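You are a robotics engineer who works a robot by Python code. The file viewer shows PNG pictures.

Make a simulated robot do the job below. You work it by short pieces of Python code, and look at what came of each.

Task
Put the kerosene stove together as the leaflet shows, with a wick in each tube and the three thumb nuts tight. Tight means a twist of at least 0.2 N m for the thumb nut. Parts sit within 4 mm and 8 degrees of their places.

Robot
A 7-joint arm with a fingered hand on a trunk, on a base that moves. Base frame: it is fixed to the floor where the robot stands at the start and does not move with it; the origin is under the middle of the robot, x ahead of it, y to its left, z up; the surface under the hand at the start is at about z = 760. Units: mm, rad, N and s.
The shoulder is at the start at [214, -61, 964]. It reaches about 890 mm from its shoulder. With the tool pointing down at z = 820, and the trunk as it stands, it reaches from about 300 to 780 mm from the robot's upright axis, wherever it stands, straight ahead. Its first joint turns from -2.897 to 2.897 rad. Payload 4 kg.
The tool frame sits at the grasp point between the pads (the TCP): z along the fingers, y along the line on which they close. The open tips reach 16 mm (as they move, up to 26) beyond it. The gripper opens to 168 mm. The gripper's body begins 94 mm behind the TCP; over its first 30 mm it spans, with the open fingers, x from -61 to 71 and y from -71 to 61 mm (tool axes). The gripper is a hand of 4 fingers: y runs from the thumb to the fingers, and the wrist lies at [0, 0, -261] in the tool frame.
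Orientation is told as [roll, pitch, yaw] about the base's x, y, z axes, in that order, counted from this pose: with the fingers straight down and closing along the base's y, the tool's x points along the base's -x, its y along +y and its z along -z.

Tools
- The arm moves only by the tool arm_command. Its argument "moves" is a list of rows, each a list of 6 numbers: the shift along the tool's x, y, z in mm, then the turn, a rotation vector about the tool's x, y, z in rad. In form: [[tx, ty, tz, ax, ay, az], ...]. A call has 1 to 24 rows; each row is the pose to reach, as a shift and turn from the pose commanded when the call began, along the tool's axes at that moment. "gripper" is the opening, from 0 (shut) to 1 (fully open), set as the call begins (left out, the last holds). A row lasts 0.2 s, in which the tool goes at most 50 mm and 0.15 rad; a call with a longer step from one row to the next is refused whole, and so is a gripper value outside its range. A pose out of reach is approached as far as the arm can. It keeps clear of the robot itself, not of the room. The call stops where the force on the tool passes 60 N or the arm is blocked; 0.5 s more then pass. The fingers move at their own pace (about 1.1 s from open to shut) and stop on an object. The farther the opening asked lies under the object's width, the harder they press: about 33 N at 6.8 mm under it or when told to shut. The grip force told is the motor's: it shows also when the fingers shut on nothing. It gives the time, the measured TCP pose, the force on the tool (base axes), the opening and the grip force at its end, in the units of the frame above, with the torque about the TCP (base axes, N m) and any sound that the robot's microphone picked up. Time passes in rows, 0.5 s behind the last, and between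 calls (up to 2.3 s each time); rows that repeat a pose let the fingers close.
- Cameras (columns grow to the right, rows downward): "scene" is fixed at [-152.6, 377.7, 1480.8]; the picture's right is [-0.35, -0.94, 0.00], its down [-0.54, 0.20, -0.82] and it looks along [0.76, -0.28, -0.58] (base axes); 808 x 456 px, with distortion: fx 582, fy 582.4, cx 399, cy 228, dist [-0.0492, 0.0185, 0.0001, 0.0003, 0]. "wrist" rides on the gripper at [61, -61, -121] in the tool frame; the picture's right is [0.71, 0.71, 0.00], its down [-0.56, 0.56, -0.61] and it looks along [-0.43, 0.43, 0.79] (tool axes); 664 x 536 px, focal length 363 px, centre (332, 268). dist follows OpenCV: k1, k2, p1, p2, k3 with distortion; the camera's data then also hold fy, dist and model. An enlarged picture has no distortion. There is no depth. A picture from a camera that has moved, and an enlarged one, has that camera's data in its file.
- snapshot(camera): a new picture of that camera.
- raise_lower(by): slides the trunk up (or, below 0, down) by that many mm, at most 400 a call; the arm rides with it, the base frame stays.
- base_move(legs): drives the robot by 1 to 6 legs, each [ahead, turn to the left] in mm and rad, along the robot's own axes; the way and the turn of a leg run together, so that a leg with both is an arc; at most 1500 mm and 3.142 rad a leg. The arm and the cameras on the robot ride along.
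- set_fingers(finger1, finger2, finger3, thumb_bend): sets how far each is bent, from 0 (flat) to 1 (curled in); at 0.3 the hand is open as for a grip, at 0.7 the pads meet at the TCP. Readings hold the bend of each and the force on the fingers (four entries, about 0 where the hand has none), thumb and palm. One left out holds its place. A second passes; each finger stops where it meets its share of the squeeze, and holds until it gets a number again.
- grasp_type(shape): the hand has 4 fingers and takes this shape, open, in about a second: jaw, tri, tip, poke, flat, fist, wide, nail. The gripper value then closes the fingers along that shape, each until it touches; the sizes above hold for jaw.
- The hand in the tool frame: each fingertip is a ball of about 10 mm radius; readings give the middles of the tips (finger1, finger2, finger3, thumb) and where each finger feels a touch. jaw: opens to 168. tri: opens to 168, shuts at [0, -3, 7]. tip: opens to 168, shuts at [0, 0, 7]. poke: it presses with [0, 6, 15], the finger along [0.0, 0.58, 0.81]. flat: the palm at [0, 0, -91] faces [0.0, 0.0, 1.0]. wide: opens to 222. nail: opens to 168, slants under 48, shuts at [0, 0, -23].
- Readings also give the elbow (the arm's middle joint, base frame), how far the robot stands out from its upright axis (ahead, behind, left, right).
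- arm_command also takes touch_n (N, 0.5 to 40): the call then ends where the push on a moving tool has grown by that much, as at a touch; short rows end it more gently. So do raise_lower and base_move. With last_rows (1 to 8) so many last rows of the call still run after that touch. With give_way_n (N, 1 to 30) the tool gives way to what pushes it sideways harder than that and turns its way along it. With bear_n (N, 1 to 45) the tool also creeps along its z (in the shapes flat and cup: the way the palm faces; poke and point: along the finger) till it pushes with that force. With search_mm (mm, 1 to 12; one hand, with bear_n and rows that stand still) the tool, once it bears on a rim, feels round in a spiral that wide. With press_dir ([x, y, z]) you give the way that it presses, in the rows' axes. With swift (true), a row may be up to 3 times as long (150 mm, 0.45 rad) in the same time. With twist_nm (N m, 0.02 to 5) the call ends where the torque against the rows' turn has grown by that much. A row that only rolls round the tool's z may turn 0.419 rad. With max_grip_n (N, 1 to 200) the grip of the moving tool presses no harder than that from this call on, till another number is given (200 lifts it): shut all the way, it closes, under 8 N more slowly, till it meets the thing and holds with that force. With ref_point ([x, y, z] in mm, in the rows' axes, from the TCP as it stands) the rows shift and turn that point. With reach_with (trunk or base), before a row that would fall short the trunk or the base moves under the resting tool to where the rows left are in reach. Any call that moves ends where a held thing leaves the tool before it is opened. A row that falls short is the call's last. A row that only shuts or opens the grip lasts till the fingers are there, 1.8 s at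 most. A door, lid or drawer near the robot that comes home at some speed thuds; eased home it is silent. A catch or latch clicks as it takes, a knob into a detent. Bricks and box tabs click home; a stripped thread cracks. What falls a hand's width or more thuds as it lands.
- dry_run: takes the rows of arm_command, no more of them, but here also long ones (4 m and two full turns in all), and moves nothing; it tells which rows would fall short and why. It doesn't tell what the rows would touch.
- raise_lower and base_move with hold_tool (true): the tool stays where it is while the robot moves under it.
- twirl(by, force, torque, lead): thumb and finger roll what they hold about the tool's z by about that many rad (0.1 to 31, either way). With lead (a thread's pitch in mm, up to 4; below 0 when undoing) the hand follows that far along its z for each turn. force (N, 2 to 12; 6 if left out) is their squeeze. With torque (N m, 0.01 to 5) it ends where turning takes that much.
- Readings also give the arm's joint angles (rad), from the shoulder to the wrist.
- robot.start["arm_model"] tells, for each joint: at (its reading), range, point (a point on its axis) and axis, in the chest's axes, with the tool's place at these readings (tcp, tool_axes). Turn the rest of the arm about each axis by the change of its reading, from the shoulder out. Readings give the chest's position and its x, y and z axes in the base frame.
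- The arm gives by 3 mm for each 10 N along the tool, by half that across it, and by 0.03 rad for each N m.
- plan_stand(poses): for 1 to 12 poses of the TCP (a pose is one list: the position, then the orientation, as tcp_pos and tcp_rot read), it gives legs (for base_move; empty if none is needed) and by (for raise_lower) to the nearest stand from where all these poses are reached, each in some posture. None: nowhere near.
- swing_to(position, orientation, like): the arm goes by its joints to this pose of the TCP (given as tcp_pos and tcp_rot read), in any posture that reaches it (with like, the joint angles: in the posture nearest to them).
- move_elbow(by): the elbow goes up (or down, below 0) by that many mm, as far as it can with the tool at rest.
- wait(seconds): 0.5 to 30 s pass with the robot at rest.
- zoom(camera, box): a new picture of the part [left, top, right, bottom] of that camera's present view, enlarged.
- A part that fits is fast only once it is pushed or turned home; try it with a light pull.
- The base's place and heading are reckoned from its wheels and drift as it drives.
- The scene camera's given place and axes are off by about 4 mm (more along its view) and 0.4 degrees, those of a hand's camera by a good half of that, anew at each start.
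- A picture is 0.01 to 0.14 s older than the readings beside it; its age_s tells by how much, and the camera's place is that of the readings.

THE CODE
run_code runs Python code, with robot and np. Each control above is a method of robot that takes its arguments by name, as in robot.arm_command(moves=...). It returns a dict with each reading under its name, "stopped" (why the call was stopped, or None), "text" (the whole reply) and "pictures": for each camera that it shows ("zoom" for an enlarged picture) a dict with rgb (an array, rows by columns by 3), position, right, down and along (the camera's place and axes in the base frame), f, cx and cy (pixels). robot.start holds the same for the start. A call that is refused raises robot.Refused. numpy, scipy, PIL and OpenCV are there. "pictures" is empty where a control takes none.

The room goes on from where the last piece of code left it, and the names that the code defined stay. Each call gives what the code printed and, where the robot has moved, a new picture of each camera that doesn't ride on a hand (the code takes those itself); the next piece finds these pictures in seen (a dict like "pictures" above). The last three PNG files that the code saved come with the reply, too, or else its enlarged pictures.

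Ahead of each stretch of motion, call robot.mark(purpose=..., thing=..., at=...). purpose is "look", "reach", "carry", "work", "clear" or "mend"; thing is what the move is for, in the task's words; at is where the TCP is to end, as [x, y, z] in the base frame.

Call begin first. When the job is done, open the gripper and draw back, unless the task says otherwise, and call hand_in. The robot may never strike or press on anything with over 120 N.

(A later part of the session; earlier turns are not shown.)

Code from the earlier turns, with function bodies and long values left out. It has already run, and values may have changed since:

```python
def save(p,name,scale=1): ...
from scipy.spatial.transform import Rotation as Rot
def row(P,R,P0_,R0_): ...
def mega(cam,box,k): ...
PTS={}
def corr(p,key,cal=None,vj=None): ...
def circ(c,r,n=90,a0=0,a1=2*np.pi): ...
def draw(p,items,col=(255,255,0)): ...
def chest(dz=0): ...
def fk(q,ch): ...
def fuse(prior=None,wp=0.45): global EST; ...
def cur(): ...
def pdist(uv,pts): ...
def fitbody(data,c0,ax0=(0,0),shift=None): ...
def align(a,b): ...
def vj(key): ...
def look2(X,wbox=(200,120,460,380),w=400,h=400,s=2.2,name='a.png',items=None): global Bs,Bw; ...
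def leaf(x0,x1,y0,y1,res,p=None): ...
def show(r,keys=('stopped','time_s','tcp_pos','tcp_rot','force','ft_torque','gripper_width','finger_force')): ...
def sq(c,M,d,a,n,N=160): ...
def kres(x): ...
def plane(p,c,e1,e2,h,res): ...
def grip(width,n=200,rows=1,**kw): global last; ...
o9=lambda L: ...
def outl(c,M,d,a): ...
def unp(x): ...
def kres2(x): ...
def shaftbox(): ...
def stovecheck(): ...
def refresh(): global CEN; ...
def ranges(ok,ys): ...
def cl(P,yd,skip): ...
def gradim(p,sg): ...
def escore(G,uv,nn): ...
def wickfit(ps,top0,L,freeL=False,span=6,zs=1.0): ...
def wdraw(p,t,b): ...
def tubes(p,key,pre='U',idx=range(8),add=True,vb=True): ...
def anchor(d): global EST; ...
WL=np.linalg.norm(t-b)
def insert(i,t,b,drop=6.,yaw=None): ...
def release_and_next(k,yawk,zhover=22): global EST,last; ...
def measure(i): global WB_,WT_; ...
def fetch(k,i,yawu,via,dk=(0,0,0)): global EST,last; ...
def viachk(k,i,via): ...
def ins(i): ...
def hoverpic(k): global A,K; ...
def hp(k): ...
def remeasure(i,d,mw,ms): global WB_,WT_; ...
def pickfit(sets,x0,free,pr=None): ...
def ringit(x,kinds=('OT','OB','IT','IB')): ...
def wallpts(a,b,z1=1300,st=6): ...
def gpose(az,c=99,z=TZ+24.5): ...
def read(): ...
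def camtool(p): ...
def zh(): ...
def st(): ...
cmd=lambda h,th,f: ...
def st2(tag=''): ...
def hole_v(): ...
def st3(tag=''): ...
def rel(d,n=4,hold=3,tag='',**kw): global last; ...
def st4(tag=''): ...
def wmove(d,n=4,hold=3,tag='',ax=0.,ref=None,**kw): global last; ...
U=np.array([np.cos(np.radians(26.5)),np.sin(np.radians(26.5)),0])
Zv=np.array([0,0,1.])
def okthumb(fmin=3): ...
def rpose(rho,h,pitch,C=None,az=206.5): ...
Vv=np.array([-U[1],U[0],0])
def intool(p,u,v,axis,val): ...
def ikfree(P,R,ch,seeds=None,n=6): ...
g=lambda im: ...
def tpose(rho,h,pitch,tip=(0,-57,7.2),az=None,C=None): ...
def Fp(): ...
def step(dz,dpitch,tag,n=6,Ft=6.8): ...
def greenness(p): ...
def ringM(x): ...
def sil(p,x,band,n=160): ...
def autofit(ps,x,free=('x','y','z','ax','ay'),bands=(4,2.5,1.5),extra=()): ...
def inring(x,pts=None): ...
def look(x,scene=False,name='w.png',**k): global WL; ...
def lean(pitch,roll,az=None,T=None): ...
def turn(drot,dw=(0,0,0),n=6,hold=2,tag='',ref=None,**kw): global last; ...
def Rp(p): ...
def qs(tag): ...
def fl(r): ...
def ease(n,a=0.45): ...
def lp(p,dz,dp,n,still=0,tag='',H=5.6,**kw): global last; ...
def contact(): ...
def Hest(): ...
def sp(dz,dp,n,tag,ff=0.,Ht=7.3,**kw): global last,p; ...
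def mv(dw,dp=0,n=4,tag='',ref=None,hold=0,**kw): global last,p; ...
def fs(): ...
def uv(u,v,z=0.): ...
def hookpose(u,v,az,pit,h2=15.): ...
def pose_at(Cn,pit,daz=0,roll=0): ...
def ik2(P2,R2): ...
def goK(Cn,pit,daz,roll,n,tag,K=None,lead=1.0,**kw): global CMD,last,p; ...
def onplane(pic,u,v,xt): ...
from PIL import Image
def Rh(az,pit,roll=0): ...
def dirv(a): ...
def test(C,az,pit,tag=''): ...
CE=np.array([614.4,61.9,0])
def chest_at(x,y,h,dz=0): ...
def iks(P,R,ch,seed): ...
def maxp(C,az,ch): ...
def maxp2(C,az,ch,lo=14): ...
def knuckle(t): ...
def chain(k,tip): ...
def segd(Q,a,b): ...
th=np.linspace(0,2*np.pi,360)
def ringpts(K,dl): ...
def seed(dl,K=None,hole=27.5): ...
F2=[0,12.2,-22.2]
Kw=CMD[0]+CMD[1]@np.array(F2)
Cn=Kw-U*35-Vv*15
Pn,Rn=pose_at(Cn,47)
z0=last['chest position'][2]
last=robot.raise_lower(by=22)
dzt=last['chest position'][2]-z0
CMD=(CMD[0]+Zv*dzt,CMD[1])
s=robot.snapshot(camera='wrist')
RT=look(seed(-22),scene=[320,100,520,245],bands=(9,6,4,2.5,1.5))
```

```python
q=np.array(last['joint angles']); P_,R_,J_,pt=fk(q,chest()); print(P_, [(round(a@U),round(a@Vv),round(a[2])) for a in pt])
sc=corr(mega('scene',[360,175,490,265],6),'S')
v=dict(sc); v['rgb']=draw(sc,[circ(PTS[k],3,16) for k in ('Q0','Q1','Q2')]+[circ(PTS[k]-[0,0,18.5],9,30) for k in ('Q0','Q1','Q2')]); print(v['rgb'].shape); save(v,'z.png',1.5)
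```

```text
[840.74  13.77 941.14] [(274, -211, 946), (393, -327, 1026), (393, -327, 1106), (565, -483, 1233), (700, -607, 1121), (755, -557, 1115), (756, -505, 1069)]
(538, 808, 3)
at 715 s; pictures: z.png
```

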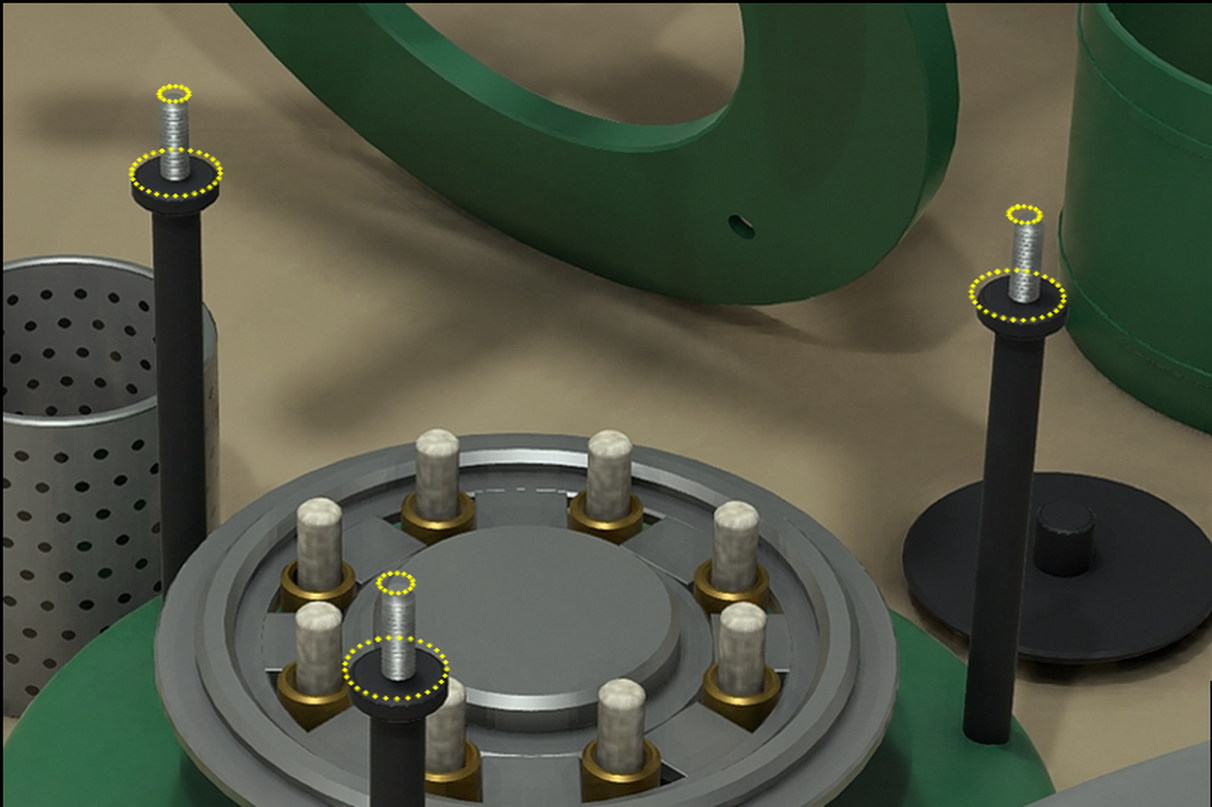

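```python
RT=pickfit([(WL[0],'H0',[(527,734)])],RT,['yaw'])
M,C=ringM(RT); P,R=cur(); Kw=P+R@np.array(last['touch'][1]); kl=M.T@(Kw-C); print('K in ring',np.hypot(*kl[:2]),kl[2],'hole offset',np.degrees(RT['yaw']-np.arctan2(kl[1],kl[0])))
print('ring centre in tool',R.T@(C-P),'normal',R.T@M[:,2])
KN=np.array([0,12.3,-23.])
def track(poses,ch,q):
    out=[]
    for P,R in poses:
        for _ in range(2): e,q=iks(P,R,ch,q)
        out.append((e,q))
    return out
def hang(K,az,t):
    d=dirv(az); e=d*np.cos(np.radians(t))+Zv*np.sin(np.radians(t)); l=np.cross(Zv,d); C=K-73*e
    return C+124.7*(np.outer(np.cos(th),e)+np.outer(np.sin(th),l))
def armclear(q,ch,X):
    pt=fk(q,ch)[3]; a=segd(X,pt[0]-Zv*60,pt[0]+Zv*50).min()-85; b=segd(X,pt[1]-Zv*40,pt[2]+Zv*30).min()-70; c=segd(X,pt[2],pt[3]).min()-60
    return [round(a),round(b),round(c),round(min(pt[4]@Vv,pt[3]@Vv)-55+662)]
Q2=PTS['Q2']
for back,hd in ((0,.079),(60,.079),(115,.079),(170,.079)):
    ch=chest_at(277.8-back*np.cos(.079),-73.4-back*np.sin(.079),hd); print('back',back)
    for az,pit in ((100,46),(108,44),(117,40)):
        row_=[]; q=np.array(last['joint angles'])
        for t,ex in ((80,-25),(60,0),(30,0),(0,0)):
            a2=(Q2-CE)@dirv(az); L=73-a2-(12 if t>50 else 0)
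            K=CE+dirv(az)*(a2+L*np.cos(np.radians(t))+ex)+Zv*(943+L*np.sin(np.radians(t)))
            R=Rh(az,pit); (e,q),=track([(K-R@KN,R)],ch,q); row_.append((round(e,1),round(q[4],2),armclear(q,ch,hang(K,az,t))))
        print('  ',az,pit,row_)
```

```text
{'yaw': (2.523, 0.003)} rms 0.07
K in ring 74.35291761989461 0.6073826916203596 hole offset 20.454614872971806
ring centre in tool [ 4.43 79.93  7.69] normal [ 0.1   0.4  -0.91]
back 0
   100 46 [(np.float64(0.0), np.float64(-1.47), [88, 49, 78, 103]), (np.float64(0.0), np.float64(-1.28), [86, 51, 107, 171]), (np.float64(0.0), np.float64(-0.87), [92, 82, 153, 228]), (np.float64(0.0), np.float64(-0.75), [95, 94, 167, 246])]
   108 44 [(np.float64(0.0), np.float64(-1.47), [106, 35, 64, 100]), (np.float64(0.0), np.float64(-1.28), [94, 37, 91, 171]), (np.float64(0.0), np.float64(-0.92), [94, 61, 135, 230]), (np.float64(0.0), np.float64(-0.76), [95, 80, 157, 251])]
   117 40 [(np.float64(0.0), np.float64(-1.44), [125, 23, 54, 113]), (np.float64(0.0), np.float64(-1.25), [104, 21, 74, 183]), (np.float64(0.0), np.float64(-0.93), [95, 36, 114, 243]), (np.float64(0.0), np.float64(-0.74), [95, 64, 146, 261])]
back 60
   100 46 [(np.float64(0.0), np.float64(-1.47), [148, 59, 85, 102]), (np.float64(0.0), np.float64(-1.27), [145, 61, 107, 173]), (np.float64(0.0), np.float64(-1.01), [150, 51, 123, 236]), (np.float64(0.0), np.float64(-0.82), [152, 78, 156, 253])]
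   108 44 [(np.float64(0.0), np.float64(-1.47), [165, 71, 96, 96]), (np.float64(0.0), np.float64(-1.25), [153, 71, 112, 169]), (np.float64(0.0), np.float64(-0.99), [151, 63, 129, 235]), (np.float64(0.0), np.float64(-0.82), [152, 63, 146, 257])]
   117 40 [(np.float64(0.0), np.float64(-1.47), [184, 77, 103, 106]), (np.float64(0.0), np.float64(-1.22), [163, 74, 112, 180]), (np.float64(0.0), np.float64(-0.96), [153, 67, 129, 245]), (np.float64(0.0), np.float64(-0.78), [152, 69, 150, 269])]
back 115
   100 46 [(np.float64(0.0), np.float64(-1.47), [203, 103, 126, 97]), (np.float64(0.0), np.float64(-1.25), [200, 106, 142, 169]), (np.float64(0.0), np.float64(-1.0), [203, 101, 157, 234]), (np.float64(0.0), np.float64(-0.85), [204, 102, 173, 255])]
   108 44 [(np.float64(5.3), np.float64(-1.47), [220, 148, 168, 92]), (np.float64(0.0), np.float64(-1.25), [208, 156, 187, 162]), (np.float64(0.0), np.float64(-0.99), [204, 158, 204, 229]), (np.float64(0.0), np.float64(-0.85), [204, 162, 220, 254])]
   117 40 [(np.float64(12.8), np.float64(-1.47), [239, 134, 154, 110]), (np.float64(0.0), np.float64(-1.29), [218, 131, 161, 175]), (np.float64(0.0), np.float64(-1.0), [206, 132, 178, 242]), (np.float64(0.0), np.float64(-0.82), [204, 137, 200, 267])]
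back 170
   100 46 [(np.float64(4.9), np.float64(-1.47), [257, 187, 199, 91]), (np.float64(0.0), np.float64(-1.25), [254, 199, 226, 161]), (np.float64(0.0), np.float64(-1.01), [256, 204, 245, 227]), (np.float64(0.0), np.float64(-0.87), [258, 207, 255, 251])]
   108 44 [(np.float64(20.9), np.float64(-1.47), [274, 179, 188, 102]), (np.float64(0.0), np.float64(-1.35), [262, 179, 203, 160]), (np.float64(0.0), np.float64(-1.07), [258, 185, 225, 229]), (np.float64(0.0), np.float64(-0.9), [258, 191, 243, 254])]
   117 40 [(np.float64(30.6), np.float64(-1.47), [293, 173, 179, 122]), (np.float64(0.0), np.float64(-1.44), [273, 160, 180, 172]), (np.float64(0.0), np.float64(-1.09), [260, 164, 203, 241]), (np.float64(0.0), np.float64(-0.88), [258, 170, 227, 267])]
at 715 s; pictures: none, as the robot has not moved
```

```python
CMD=cur(); F2=list(KN)
def stateK():
    P,R=CMD; z=R[:,2]; return P+R@np.array(F2),np.degrees(np.arctan2(-R[1,1],-R[0,1])),np.degrees(np.arccos(-z[2]))
def pathK(way,n,a=0.45):
    """way: list of (K,az,pitch); smooth (Bezier) path from the commanded pose, as TCP poses"""
    from scipy.special import comb
    K0,az_,p_=stateK(); W=np.array([np.r_[K0,az_,p_]]+[np.r_[k,az,pt] for k,az,pt in way]); m=len(W)-1
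    dR=Rot.from_matrix(Rh(az_,p_).T@CMD[1]).as_rotvec(); out=[]
    for s in ease(n,a):
        x=sum(comb(m,i)*s**i*(1-s)**(m-i)*W[i] for i in range(m+1)); R=Rh(x[3],x[4])@Rot.from_rotvec(dR*(1-s)).as_matrix(); out.append((x[:3]-R@np.array(F2),R))
    return out
def rowsC(ps): return [[float(x) for x in row(P,R,CMD[0],CMD[1])] for P,R in ps]
def dryK(ps):
    print(robot.dry_run(moves=rowsC(ps))['text'].split('fingertips')[0].strip())
    ch=chest(); tr=track(ps,ch,np.array(last['joint angles']))
    for (P,R),(e,q) in list(zip(ps,tr))[::3]+[(ps[-1],tr[-1])]:
        K=P+R@np.array(F2); print(K.round(),round(e,1),q.round(2).tolist(),armclear(q,ch,hang(K,np.degrees(np.arctan2(-R[1,1],-R[0,1])),85)))
def runK(ps,tag,**kw):
    global last,CMD
    last=robot.arm_command(moves=rowsC(ps),**kw); short='out of reach' in last['text']
    fuse(None if (last['stopped'] or short) else None)
    CMD=cur() if (last['stopped'] or short) else ps[-1]
    qs(tag); fs()
    for l in last['text'].split('\n'):
        if any(k in l for k in ('out of reach','leant','heard','stopped')): print('  !',l)
print(stateK())
ps=pathK([(uv(735,-372,975),107,47),(uv(705,-362,1045),100,46)],20); dryK(ps)
```

```text
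(array([851.6 ,  -8.07, 947.73]), np.float64(116.55766495520774), np.float64(48.13895413042408))
every row is in reach
[850.  -8. 949.] 0.0 [0.39, -0.03, 0.92, 1.38, -1.43, 0.97, 2.05] [317, 193, 223, 2]
[841.  -7. 959.] 0.0 [0.42, -0.06, 0.81, 1.53, -1.34, 0.93, 1.98] [305, 184, 225, 13]
[832.  -7. 971.] 0.0 [0.44, -0.07, 0.71, 1.64, -1.28, 0.9, 1.96] [293, 173, 221, 21]
[823.  -7. 986.] 0.0 [0.45, -0.08, 0.62, 1.74, -1.25, 0.87, 1.96] [282, 163, 213, 29]
[ 813.   -7. 1002.] 0.0 [0.47, -0.09, 0.53, 1.82, -1.25, 0.86, 1.98] [271, 153, 201, 37]
[ 804.   -8. 1021.] 0.0 [0.48, -0.09, 0.44, 1.88, -1.26, 0.85, 2.03] [260, 143, 187, 43]
[ 794.   -9. 1042.] 0.0 [0.49, -0.08, 0.36, 1.92, -1.29, 0.86, 2.1] [249, 135, 172, 49]
[ 792.   -9. 1045.] 0.0 [0.49, -0.08, 0.34, 1.93, -1.29, 0.86, 2.11] [248, 134, 170, 50]
at 715 s; pictures: scene
```

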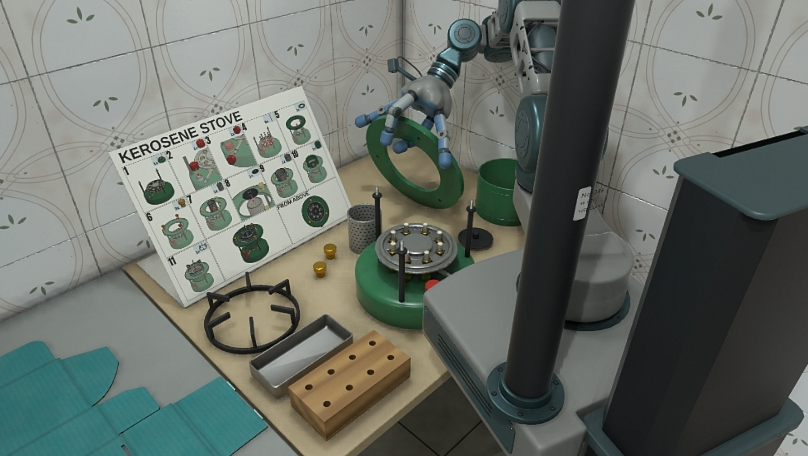

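```python
robot.mark(purpose='carry',thing='top ring',at=fl(ps[-1][0]))
runK(ps,'hang'); print(last['joint angles'])
s=robot.snapshot(camera='wrist'); Image.fromarray(s['pictures']['wrist']['rgb']).save('w.png')
save(mega('scene',[320,20,520,245],4),'z.png')
```

```text
hang 716.3 stopped in row 7: the held thing left the tool; the commande Fp 0.9 Fz -2.7 ff [0.6, 4.0, 0.6, 0.0, 0.0, 0.1] bend [0.01, 0.76, 0.08, 0.56] 
    f2 [0.0, -1.9, -2.3] th [-0.3, -39.7, 7.5] touch [[84.7, 2.7, -44.2], [0.3, 11.5, -25.2], [-74.1, 2.6, -53.5], None] tcp [828.6, 16.5, 956.4] [-0.83, 0.008, -2.762]
    sides [125.3, -0.1, -13.4] [-121.2, 0.3, -10.1] motor 2.4
  ! stopped in row 7: the held thing left the tool; the commanded pose is now the measured one
[0.422, -0.063, 0.773, 1.576, -1.314, 0.918, 1.963]
at 716 s; pictures: scene, w.png, z.png
```

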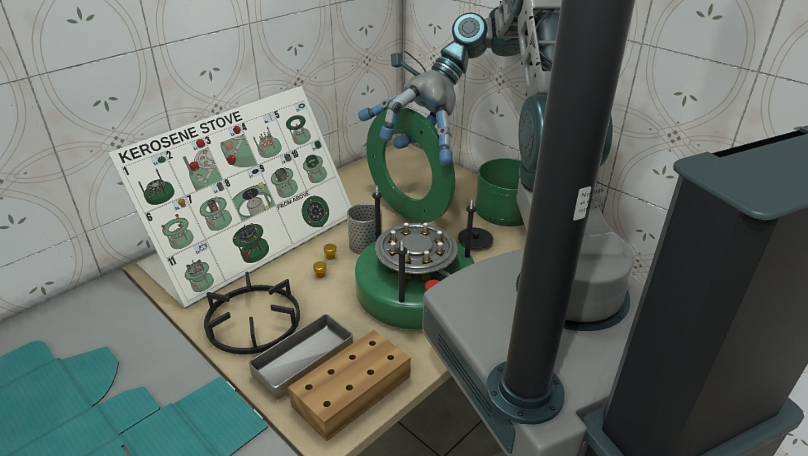

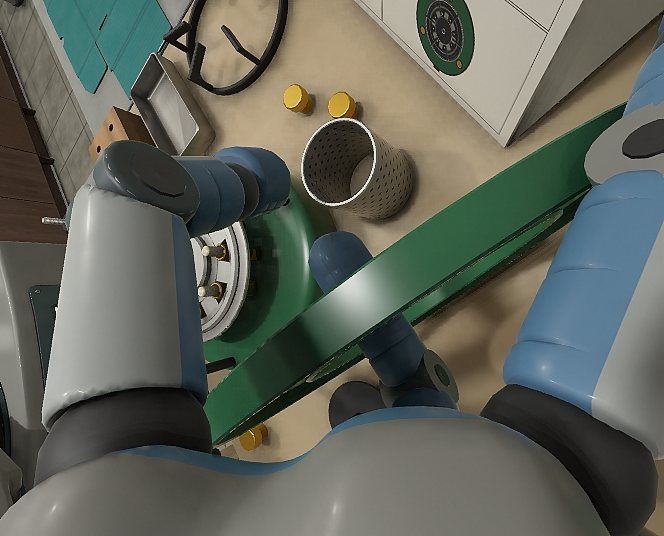

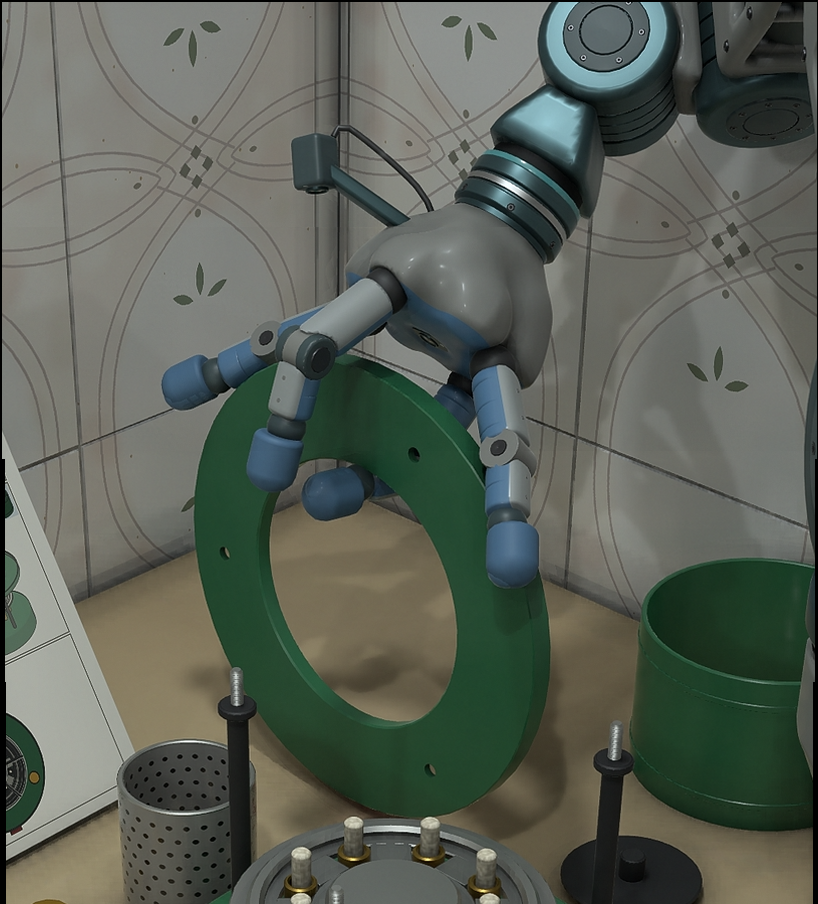

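```python
KN=np.array([0,11.5,-25.2]); F2=list(KN); print(stateK())
ps=pathK([(uv(735,-368,1050),101,46)],14); dryK(ps)
robot.mark(purpose='carry',thing='top ring',at=fl(ps[-1][0]))
runK(ps,'up'); print(last['joint angles'])
s=robot.snapshot(camera='wrist'); Image.fromarray(s['pictures']['wrist']['rgb']).save('w.png')
```

```text
(array([837.83,  -7.55, 965.75]), np.float64(112.21151062230814), np.float64(47.61488162826451))
every row is in reach
[837.  -7. 969.] 0.0 [0.42, -0.06, 0.76, 1.59, -1.31, 0.92, 1.97] [300, 178, 221, 17]
[834.  -6. 988.] 0.0 [0.43, -0.06, 0.68, 1.64, -1.32, 0.9, 2.02] [294, 171, 214, 23]
[ 830.   -4. 1008.] 0.0 [0.43, -0.06, 0.6, 1.68, -1.33, 0.89, 2.07] [289, 165, 205, 28]
[ 826.   -3. 1027.] 0.0 [0.43, -0.06, 0.53, 1.72, -1.34, 0.88, 2.13] [284, 160, 197, 33]
[ 823.   -2. 1047.] 0.0 [0.44, -0.05, 0.46, 1.74, -1.36, 0.87, 2.2] [279, 157, 189, 38]
[ 822.   -1. 1050.] 0.0 [0.44, -0.05, 0.45, 1.74, -1.37, 0.87, 2.22] [278, 156, 188, 39]
up 717.2 stopped in row 2: the held thing left the tool; the commande Fp -0.2 Fz -3.3 ff [0.0, 3.4, 0.3, 0.0, 0.1, 0.0] bend [0.08, 0.76, 0.08, 0.56] 
    f2 [0.0, -1.9, -2.3] th [-0.3, -39.7, 7.5] touch [None, [0.0, 12.1, -25.4], [-74.7, 3.2, -52.4], None] tcp [828.4, 18.3, 957.6] [-0.836, 0.007, -2.759]
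    sides [121.3, -0.3, -11.2] [-119.3, -0.3, -10.3] motor 2.1
  ! stopped in row 2: the held thing left the tool; the commanded pose is now the measured one
[0.421, -0.059, 0.775, 1.573, -1.323, 0.918, 1.972]
at 717 s; pictures: scene, w.png
```

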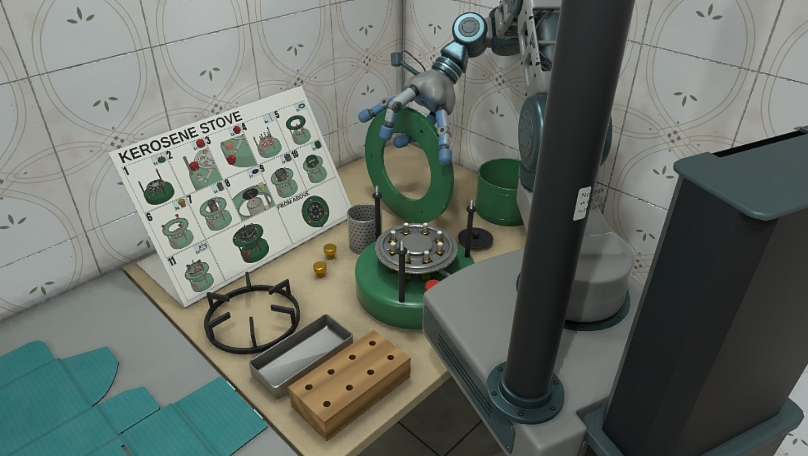

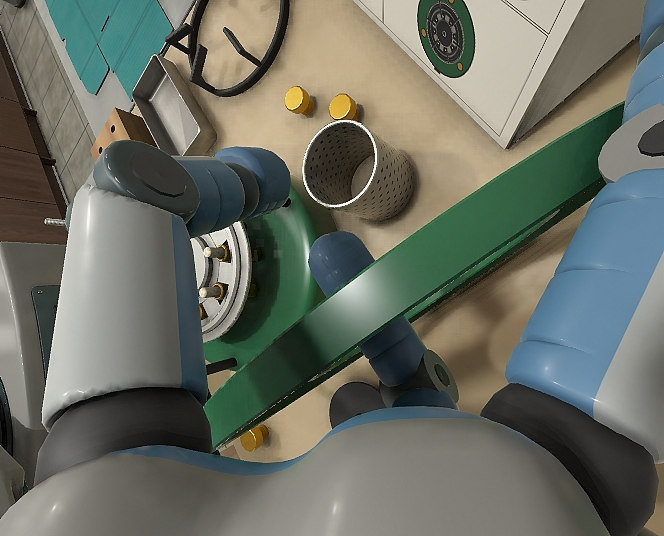

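```python
last=robot.set_fingers(finger1=0.115,finger3=0.115); qs('snug'); fs()
s=robot.snapshot(camera='wrist'); Image.fromarray(s['pictures']['wrist']['rgb']).save('w.png')
```

```text
snug 718.1 None Fp -0.1 Fz -2.9 ff [3.0, 6.3, 1.8, 0.0, 0.0, 0.0] bend [0.14, 0.75, 0.11, 0.56] 
    f2 [-0.3, -0.3, -0.9] th [-0.3, -39.7, 7.5] touch [[95.4, 5.3, -23.1], [-0.3, 13.7, -23.2], [-72.9, 4.2, -53.1], None] tcp [828.4, 18.2, 957.7] [-0.836, 0.008, -2.759]
    sides [114.2, -0.1, -5.0] [-116.4, -0.2, -8.1] motor 5.8
at 718 s; pictures: scene, w.png
```

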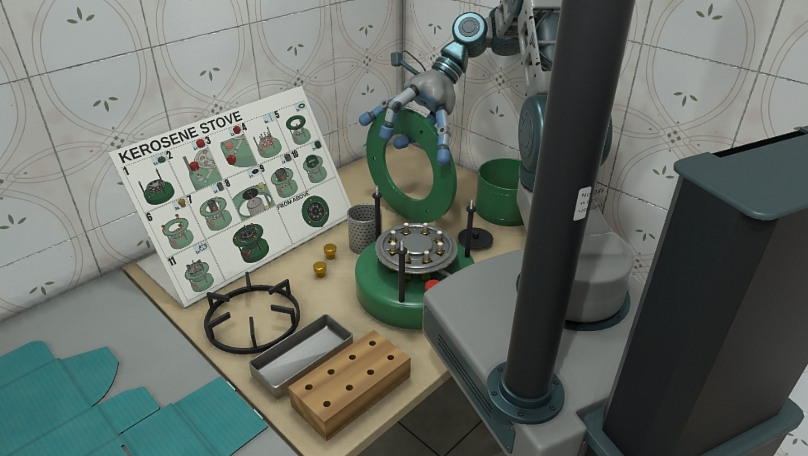

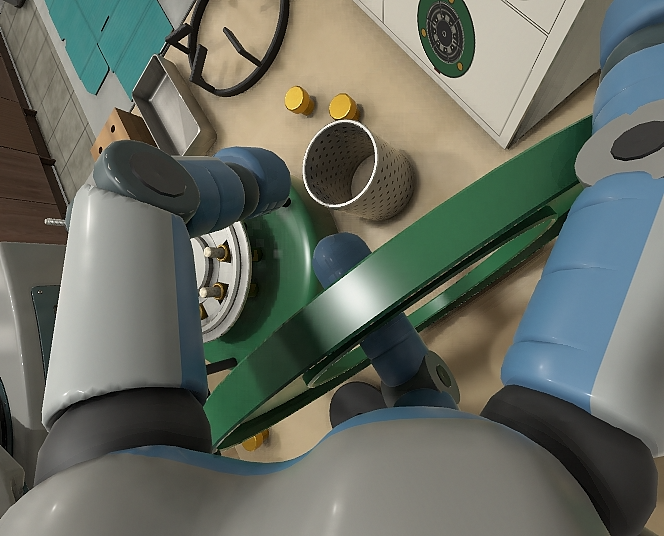

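```python
KN=np.array([0,13.,-24.]); F2=list(KN); print(stateK())
ps=pathK([(uv(738,-368,1050),101,46)],14)
robot.mark(purpose='carry',thing='top ring',at=fl(ps[-1][0]))
runK(ps,'up'); print(last['joint angles'])
s=robot.snapshot(camera='wrist'); Image.fromarray(s['pictures']['wrist']['rgb']).save('w.png')
```

```text
(array([838.08,  -5.88, 964.85]), np.float64(112.28065602401527), np.float64(47.80704902929726))
up 721.4 None Fp 0.3 Fz -2.4 ff [1.0, 3.9, 0.3, 0.0, 0.1, 0.0] bend [0.1, 0.76, 0.1, 0.56] 
    f2 [-0.1, -1.5, -0.8] th [-0.3, -39.7, 7.5] touch [[96.9, 5.1, -25.4], [0.3, 12.4, -23.5], None, None] tcp [819.3, 25.7, 1043.1] [-0.8, -0.005, -2.949]
    sides [118.6, 0.1, -8.0] [-118.8, -0.3, -8.5] motor 2.4
[0.421, -0.035, 0.464, 1.716, -1.389, 0.878, 2.244]
at 721 s; pictures: scene, w.png
```

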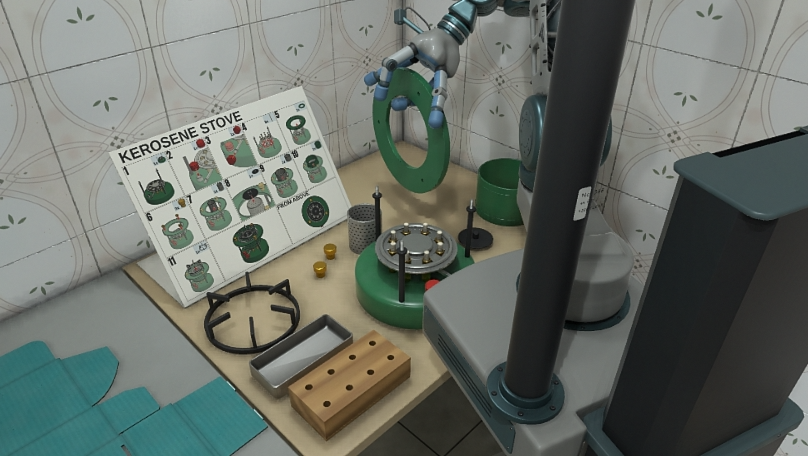

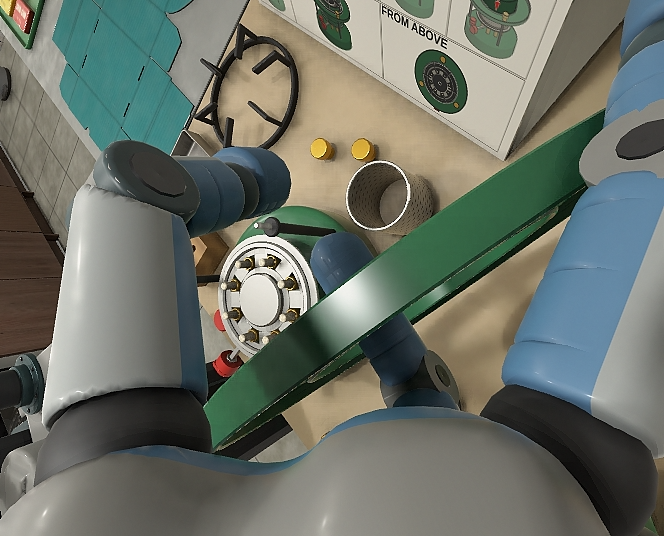

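```python
robot.mark(purpose='carry',thing='top ring',at=[750,-10,1043])
last=robot.base_move(legs=[[-70,-0.055]]); qs('base'); fs(); print(last['robot x, y, heading'],last['chest position'])
fuse(None); CMD=cur(); print(stateK())
s=robot.snapshot(camera='wrist'); Image.fromarray(s['pictures']['wrist']['rgb']).save('w.png')
```

```text
base 724.4 stopped in leg 1: the held thing left the tool; the commande Fp -0.0 Fz -2.7 ff [0.1, 3.3, 0.0, 0.0, 0.0, 0.0] bend [0.0, 0.76, 0.11, 0.56] 
    f2 [0.0, -2.2, -1.8] th [-0.3, -39.7, 7.5] touch [None, [-0.1, 11.0, -24.4], None, None] tcp [755.4, -9.6, 1040.7] [-0.803, 0.0, -3.004]
    sides [129.0, 0.5, -18.1] [-117.1, 0.0, -8.2] motor 1.3
[212.9, -77.5, 0.024] [211.0, -74.8, 1105.7]
(array([ 758.68,  -35.11, 1049.37]), np.float64(97.78058907132868), np.float64(45.98973713234351))
at 725 s; pictures: scene, w.png
```

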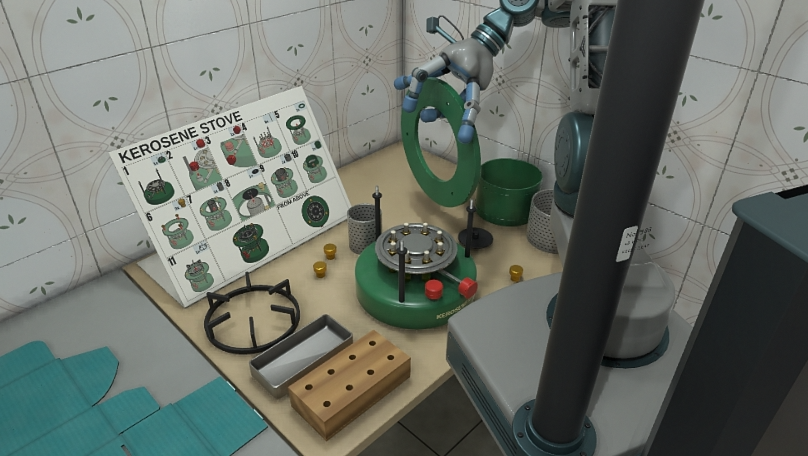

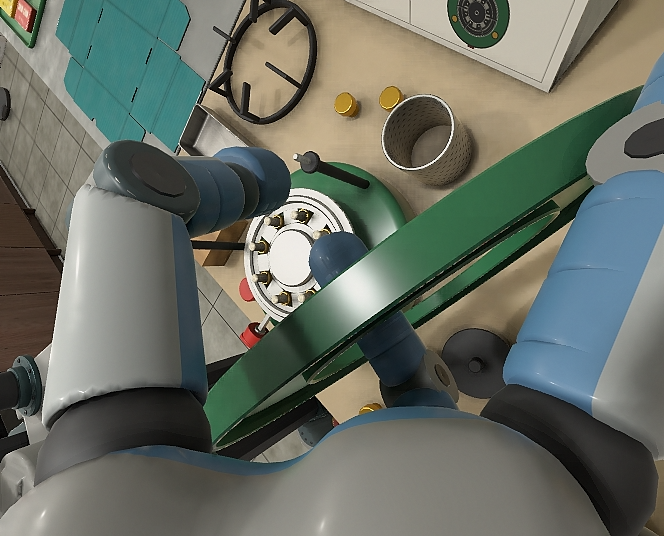

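```python
RT=look(seed(-42,hole=22),scene=[370,60,520,225],bands=(9,6,4,2.5,1.5))
w=WL[0]; v=dict(w); v['rgb']=draw(w,[circ(PTS[k],3,12) for k in ('Q0','Q1','Q2')]+[circ(PTS[k]-[0,0,18.5],9,24) for k in ('Q0','Q1','Q2')]+[circ([614.4,61.9,867.4],29.5,40),circ([614.4,61.9,858.5],74,80)])
Image.fromarray(v['rgb'][250:750,350:850]).resize((1000,1000),Image.LANCZOS).save('w2.png')
M,C=ringM(RT); P,R=cur(); print('centre',C,'normal',M[:,2],'in tool',R.T@(C-P))
```

```text
[3, 151] {'x': (769.289, 0.599), 'y': (-35.909, 0.281), 'z': (969.606, 0.399), 'ax': (1.545, 0.001), 'ay': (0.327, 0.001)} rms 0.23
tips (rho,h) [(146.3, -7.3), (75.5, -30.1), (147.7, -32.5), (95.4, -63.0)] delta -44.4 roll 4.1 tilt 90.5 lowest 11.9
centre [769.29 -35.91 969.61] normal [ 0.21 -0.98 -0.01] in tool [10.41 71.91 29.81]
at 725 s; pictures: w.png, z.png, w2.png
```

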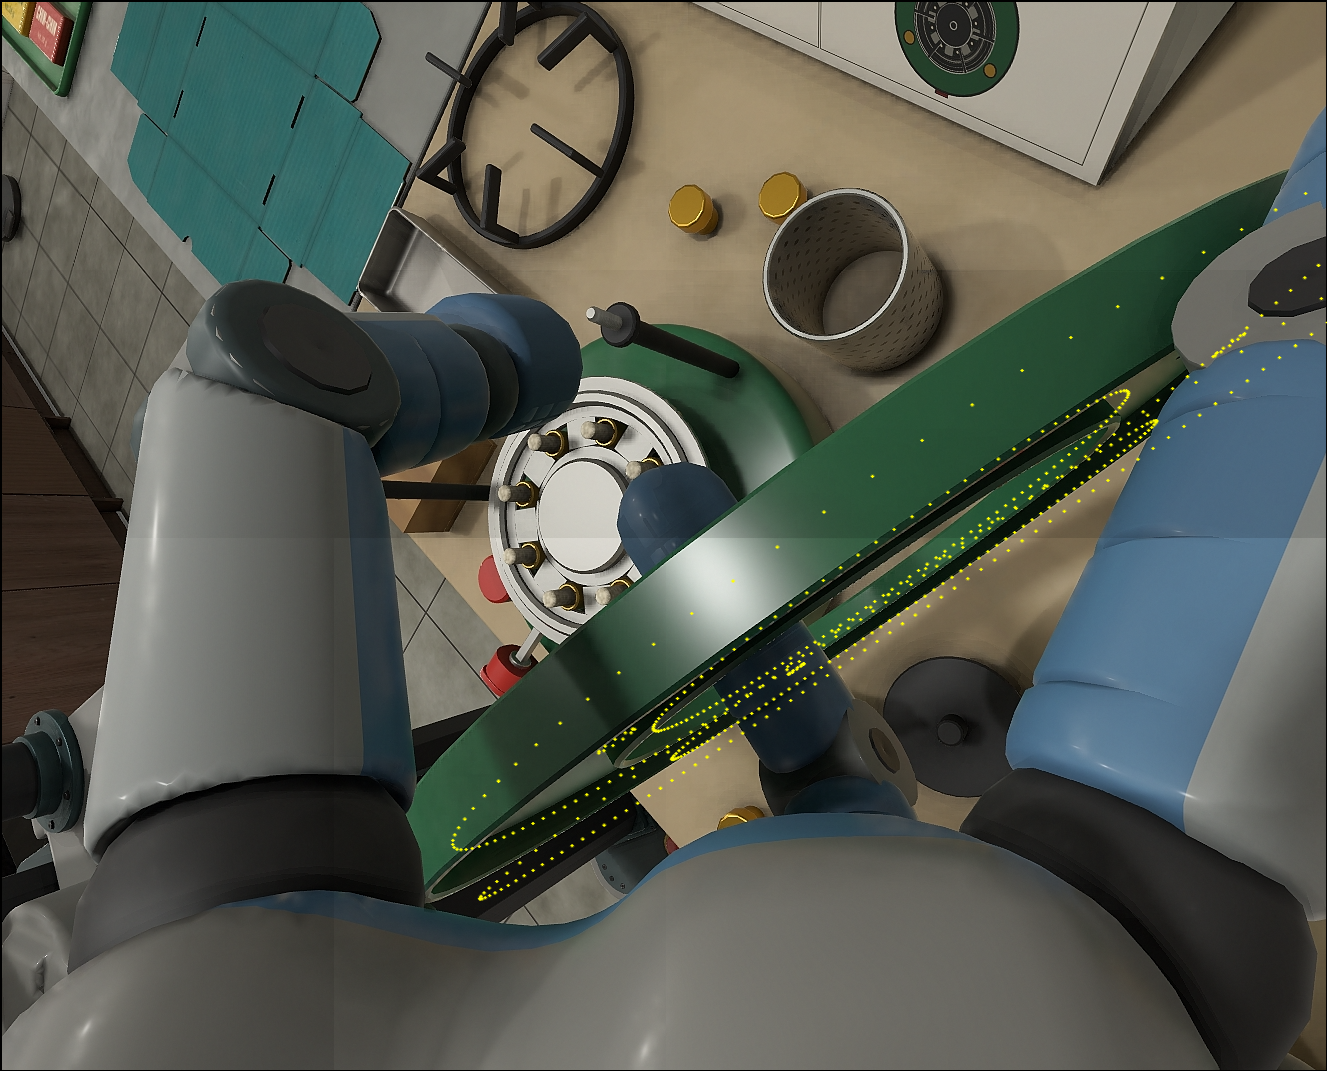

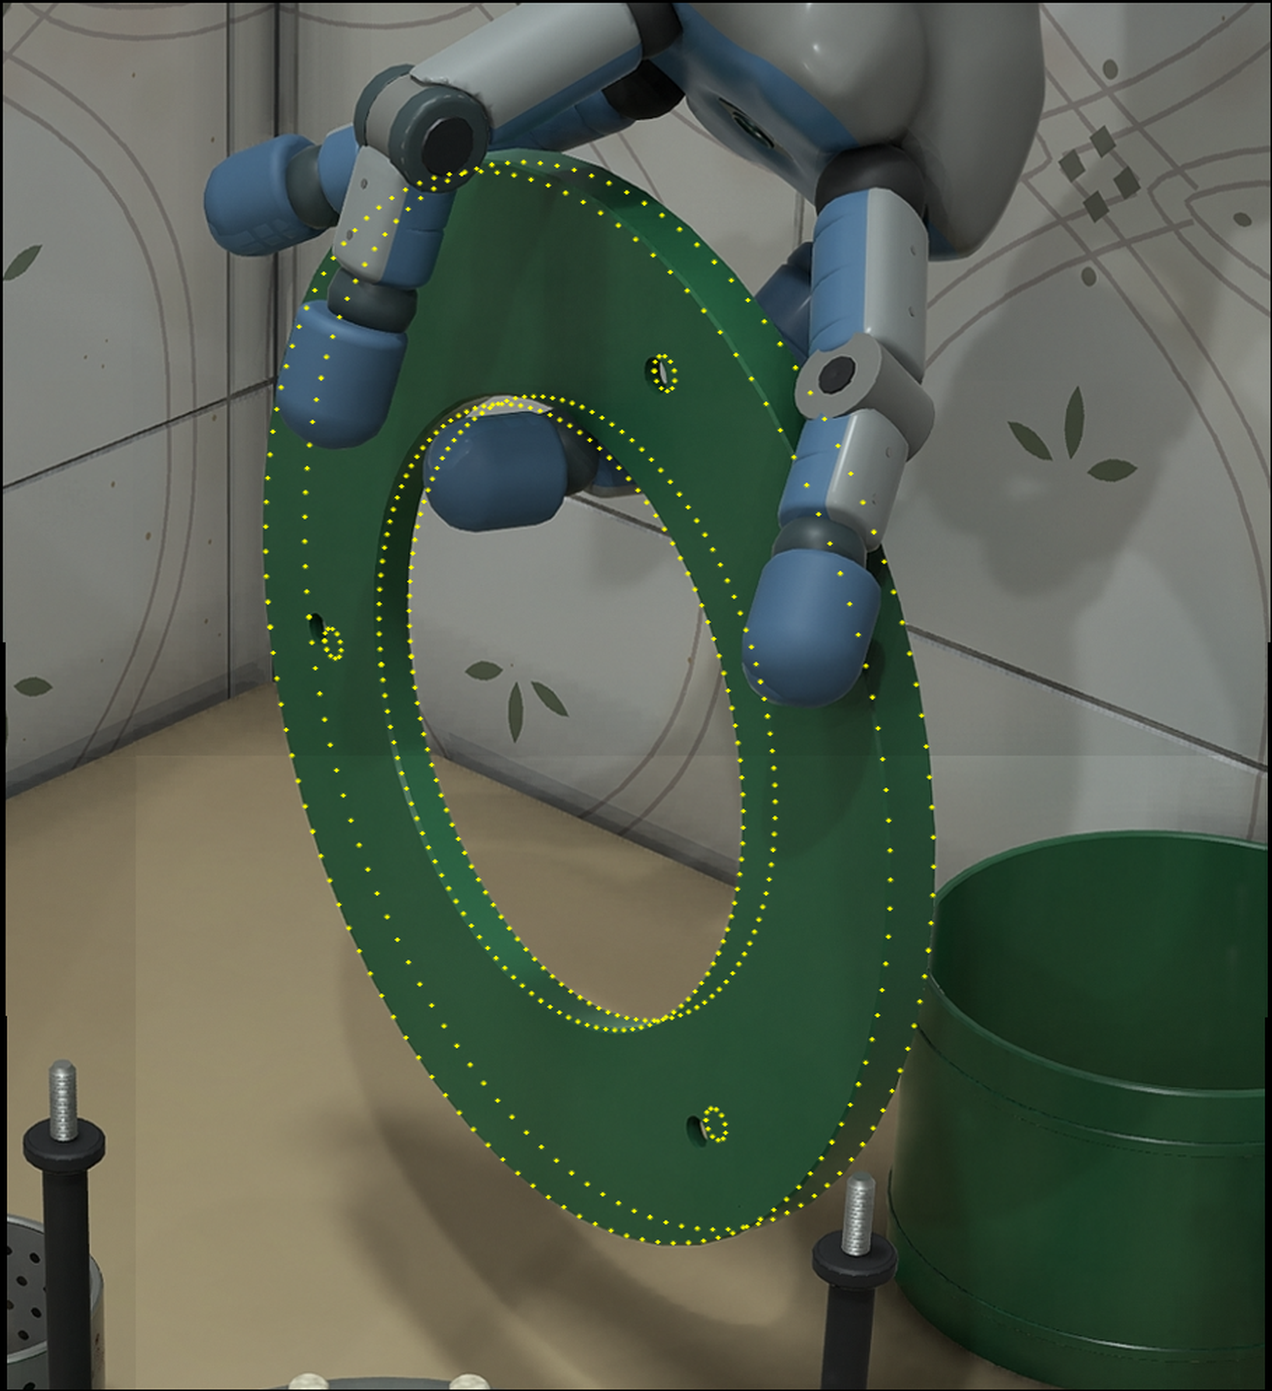

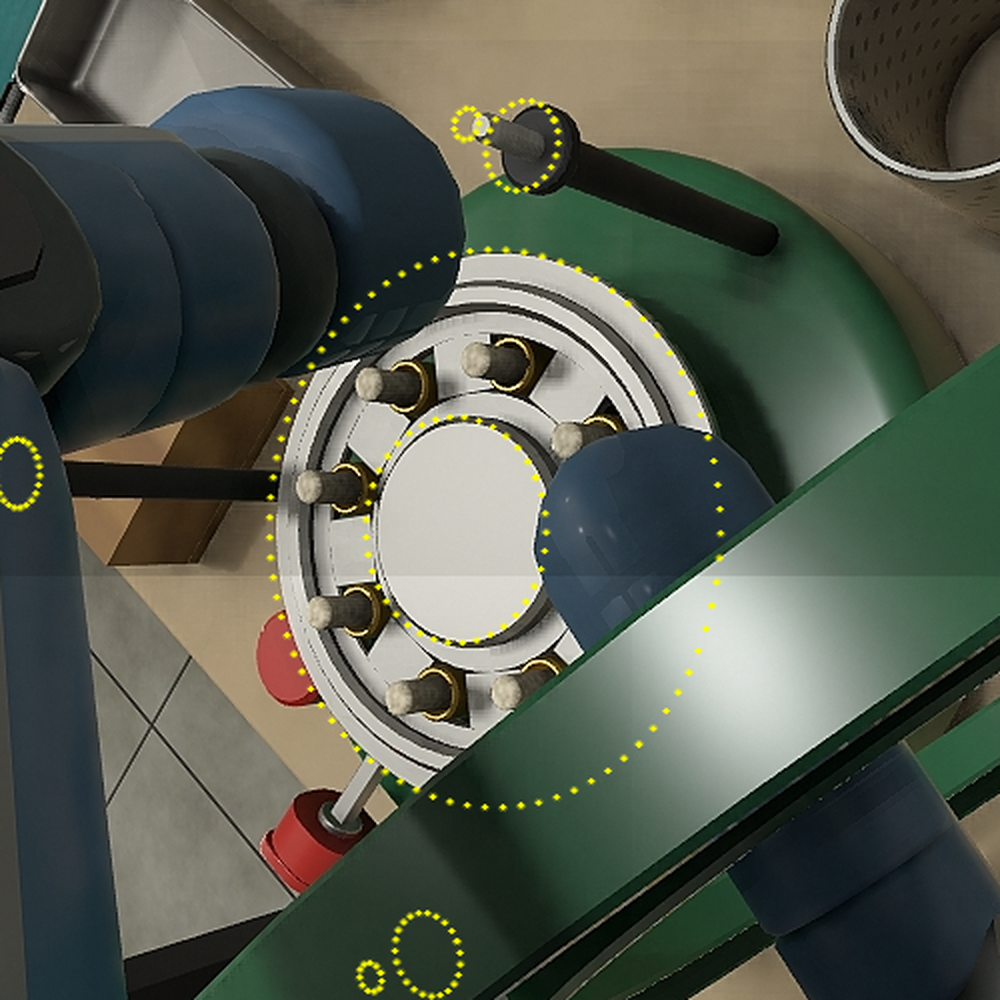

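```python
Q2=PTS['Q2']; a2w=np.degrees(np.arctan2(*(Q2-CE)[1::-1]))%360; print(a2w,np.linalg.norm((Q2-CE)[:2]))
def ladK(t,az,r2=100.,back=0.):
    """hook point when the ring, tilted by t, lies on the tip of stud Q2 at radius r2"""
    d=dirv(az); l=np.cross(Zv,d); a=r2*np.cos(np.radians(a2w-az)); b=r2*np.sin(np.radians(a2w-az))
    e=d*np.cos(np.radians(t))+Zv*np.sin(np.radians(t))
    return Q2+(73.1-a)*e-b*l-back*d
def spline(way,n,a=0.45,scale=(1,1,1,2.,2.)):
    from scipy.interpolate import CubicSpline
    K0,az_,p_=stateK(); W=np.array([np.r_[K0,az_,p_]]+[np.r_[k,az,pt] for k,az,pt in way])
    s=np.r_[0,np.cumsum(np.linalg.norm(np.diff(W,axis=0)*scale,axis=1))]; cs=CubicSpline(s/s[-1],W,bc_type='natural') if len(W)>2 else (lambda u: W[0]*(1-u)+W[1]*u)
    dR=Rot.from_matrix(Rh(az_,p_).T@CMD[1]).as_rotvec(); out=[]
    for u in ease(n,a):
        x=cs(u); R=Rh(x[3],x[4])@Rot.from_rotvec(dR*(1-u)).as_matrix(); out.append((x[:3]-R@np.array(F2),R))
    return out
KN=np.array([0,11.5,-24.3]); F2=list(KN)
way=[(np.array([715,-58,1085.]),96,44),(ladK(90,96,90,22)+[18,0,0],96,43),(ladK(90,97,90,6),97,43)]
print([w_[0].round() for w_ in way])
ps=spline(way,20); dryK(ps)
```

```text
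265.0898571432941 98.8404267528144
[array([ 715.,  -58., 1085.]), array([ 643.,  -57., 1105.]), array([ 625.,  -40., 1104.])]
every row is in reach
[ 756.  -36. 1053.] 0.0 [0.43, -0.03, 0.45, 1.74, -1.38, 0.88, 2.23] [278, 154, 185, 43]
[ 739.  -47. 1068.] 0.0 [0.45, -0.03, 0.37, 1.79, -1.41, 0.9, 2.26] [261, 138, 166, 45]
[ 720.  -56. 1082.] 0.0 [0.48, -0.03, 0.29, 1.85, -1.44, 0.92, 2.28] [241, 121, 146, 49]
[ 697.  -63. 1093.] 0.0 [0.52, -0.03, 0.2, 1.92, -1.46, 0.95, 2.29] [218, 101, 124, 56]
[ 671.  -65. 1101.] 0.0 [0.59, -0.1, 0.11, 2.0, -1.47, 0.95, 2.3] [193, 88, 109, 67]
[ 647.  -59. 1104.] 0.0 [0.62, -0.12, 0.02, 2.1, -1.46, 0.96, 2.29] [170, 75, 96, 83]
[ 628.  -43. 1104.] 0.0 [0.61, -0.14, -0.06, 2.18, -1.45, 0.95, 2.28] [151, 69, 90, 105]
[ 625.  -40. 1104.] 0.0 [0.61, -0.15, -0.07, 2.19, -1.44, 0.95, 2.28] [148, 68, 90, 108]
at 725 s; pictures: scene
```

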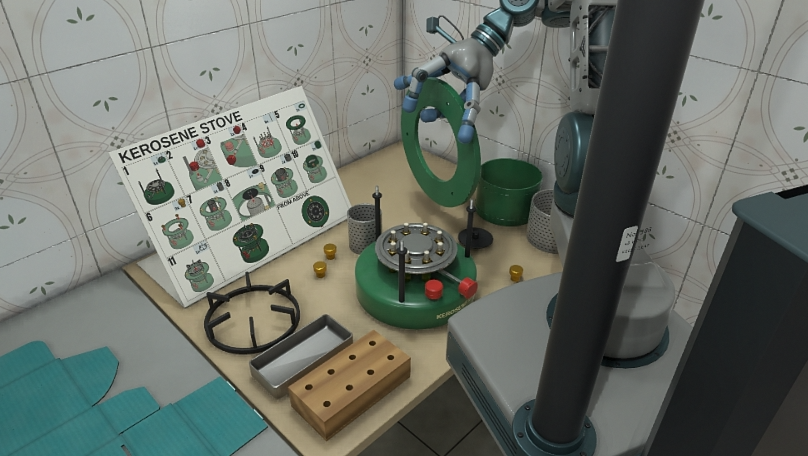

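```python
way=[(np.array([715,-58,1085.]),93,44),(ladK(90,94,90,24)+[22,0,0],93,43),(ladK(90,95,90,8),95,43)]
ps=spline(way,20); print(robot.dry_run(moves=rowsC(ps))['text'][:100])
robot.mark(purpose='carry',thing='top ring',at=fl(ps[-1][0]))
def runS(way,n,tag):
    """run a spline; go on if only the loose side fingers tripped the stop"""
    global CMD
    ps=spline(way,n)
    for k in range(3):
        runK(ps,tag)
        st=last['stopped']
        if not st or 'left the tool' not in st or last['finger forces'][1]<0.6: break
        i=int(np.argmin([np.linalg.norm(P-CMD[0]) for P,R in ps])); ps=ps[i+1:]
        if not ps: break
runS(way,20,'approach'); print(last['joint angles'],stateK())
s=robot.snapshot(camera='wrist'); Image.fromarray(s['pictures']['wrist']['rgb']).save('w.png')
save(mega('scene',[370,20,570,265],4),'z.png')
```

```text
every row is in reach
fingertips at the last pose, as now bent (base frame): [[749.0, -20.0, 1109.0]
approach 729.1 None Fp -0.4 Fz -3.4 ff [0.1, 3.2, 0.0, 0.0, 0.0, 0.1] bend [0.0, 0.76, 0.11, 0.56] 
    f2 [0.0, -2.2, -1.8] th [-0.3, -39.7, 7.5] touch [None, [1.7, 11.1, -23.8], None, None] tcp [620.3, -18.2, 1095.4] [-0.753, -0.004, -3.054]
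    sides [129.0, 0.5, -18.1] [-117.1, 0.0, -8.2] motor 1.3
[0.756, -0.377, -0.065, 2.169, -1.381, 0.892, 2.328] (array([ 622.07,  -43.2 , 1104.86]), np.float64(95.00000000000001), np.float64(43.0))
at 729 s; pictures: scene, w.png, z.png
```

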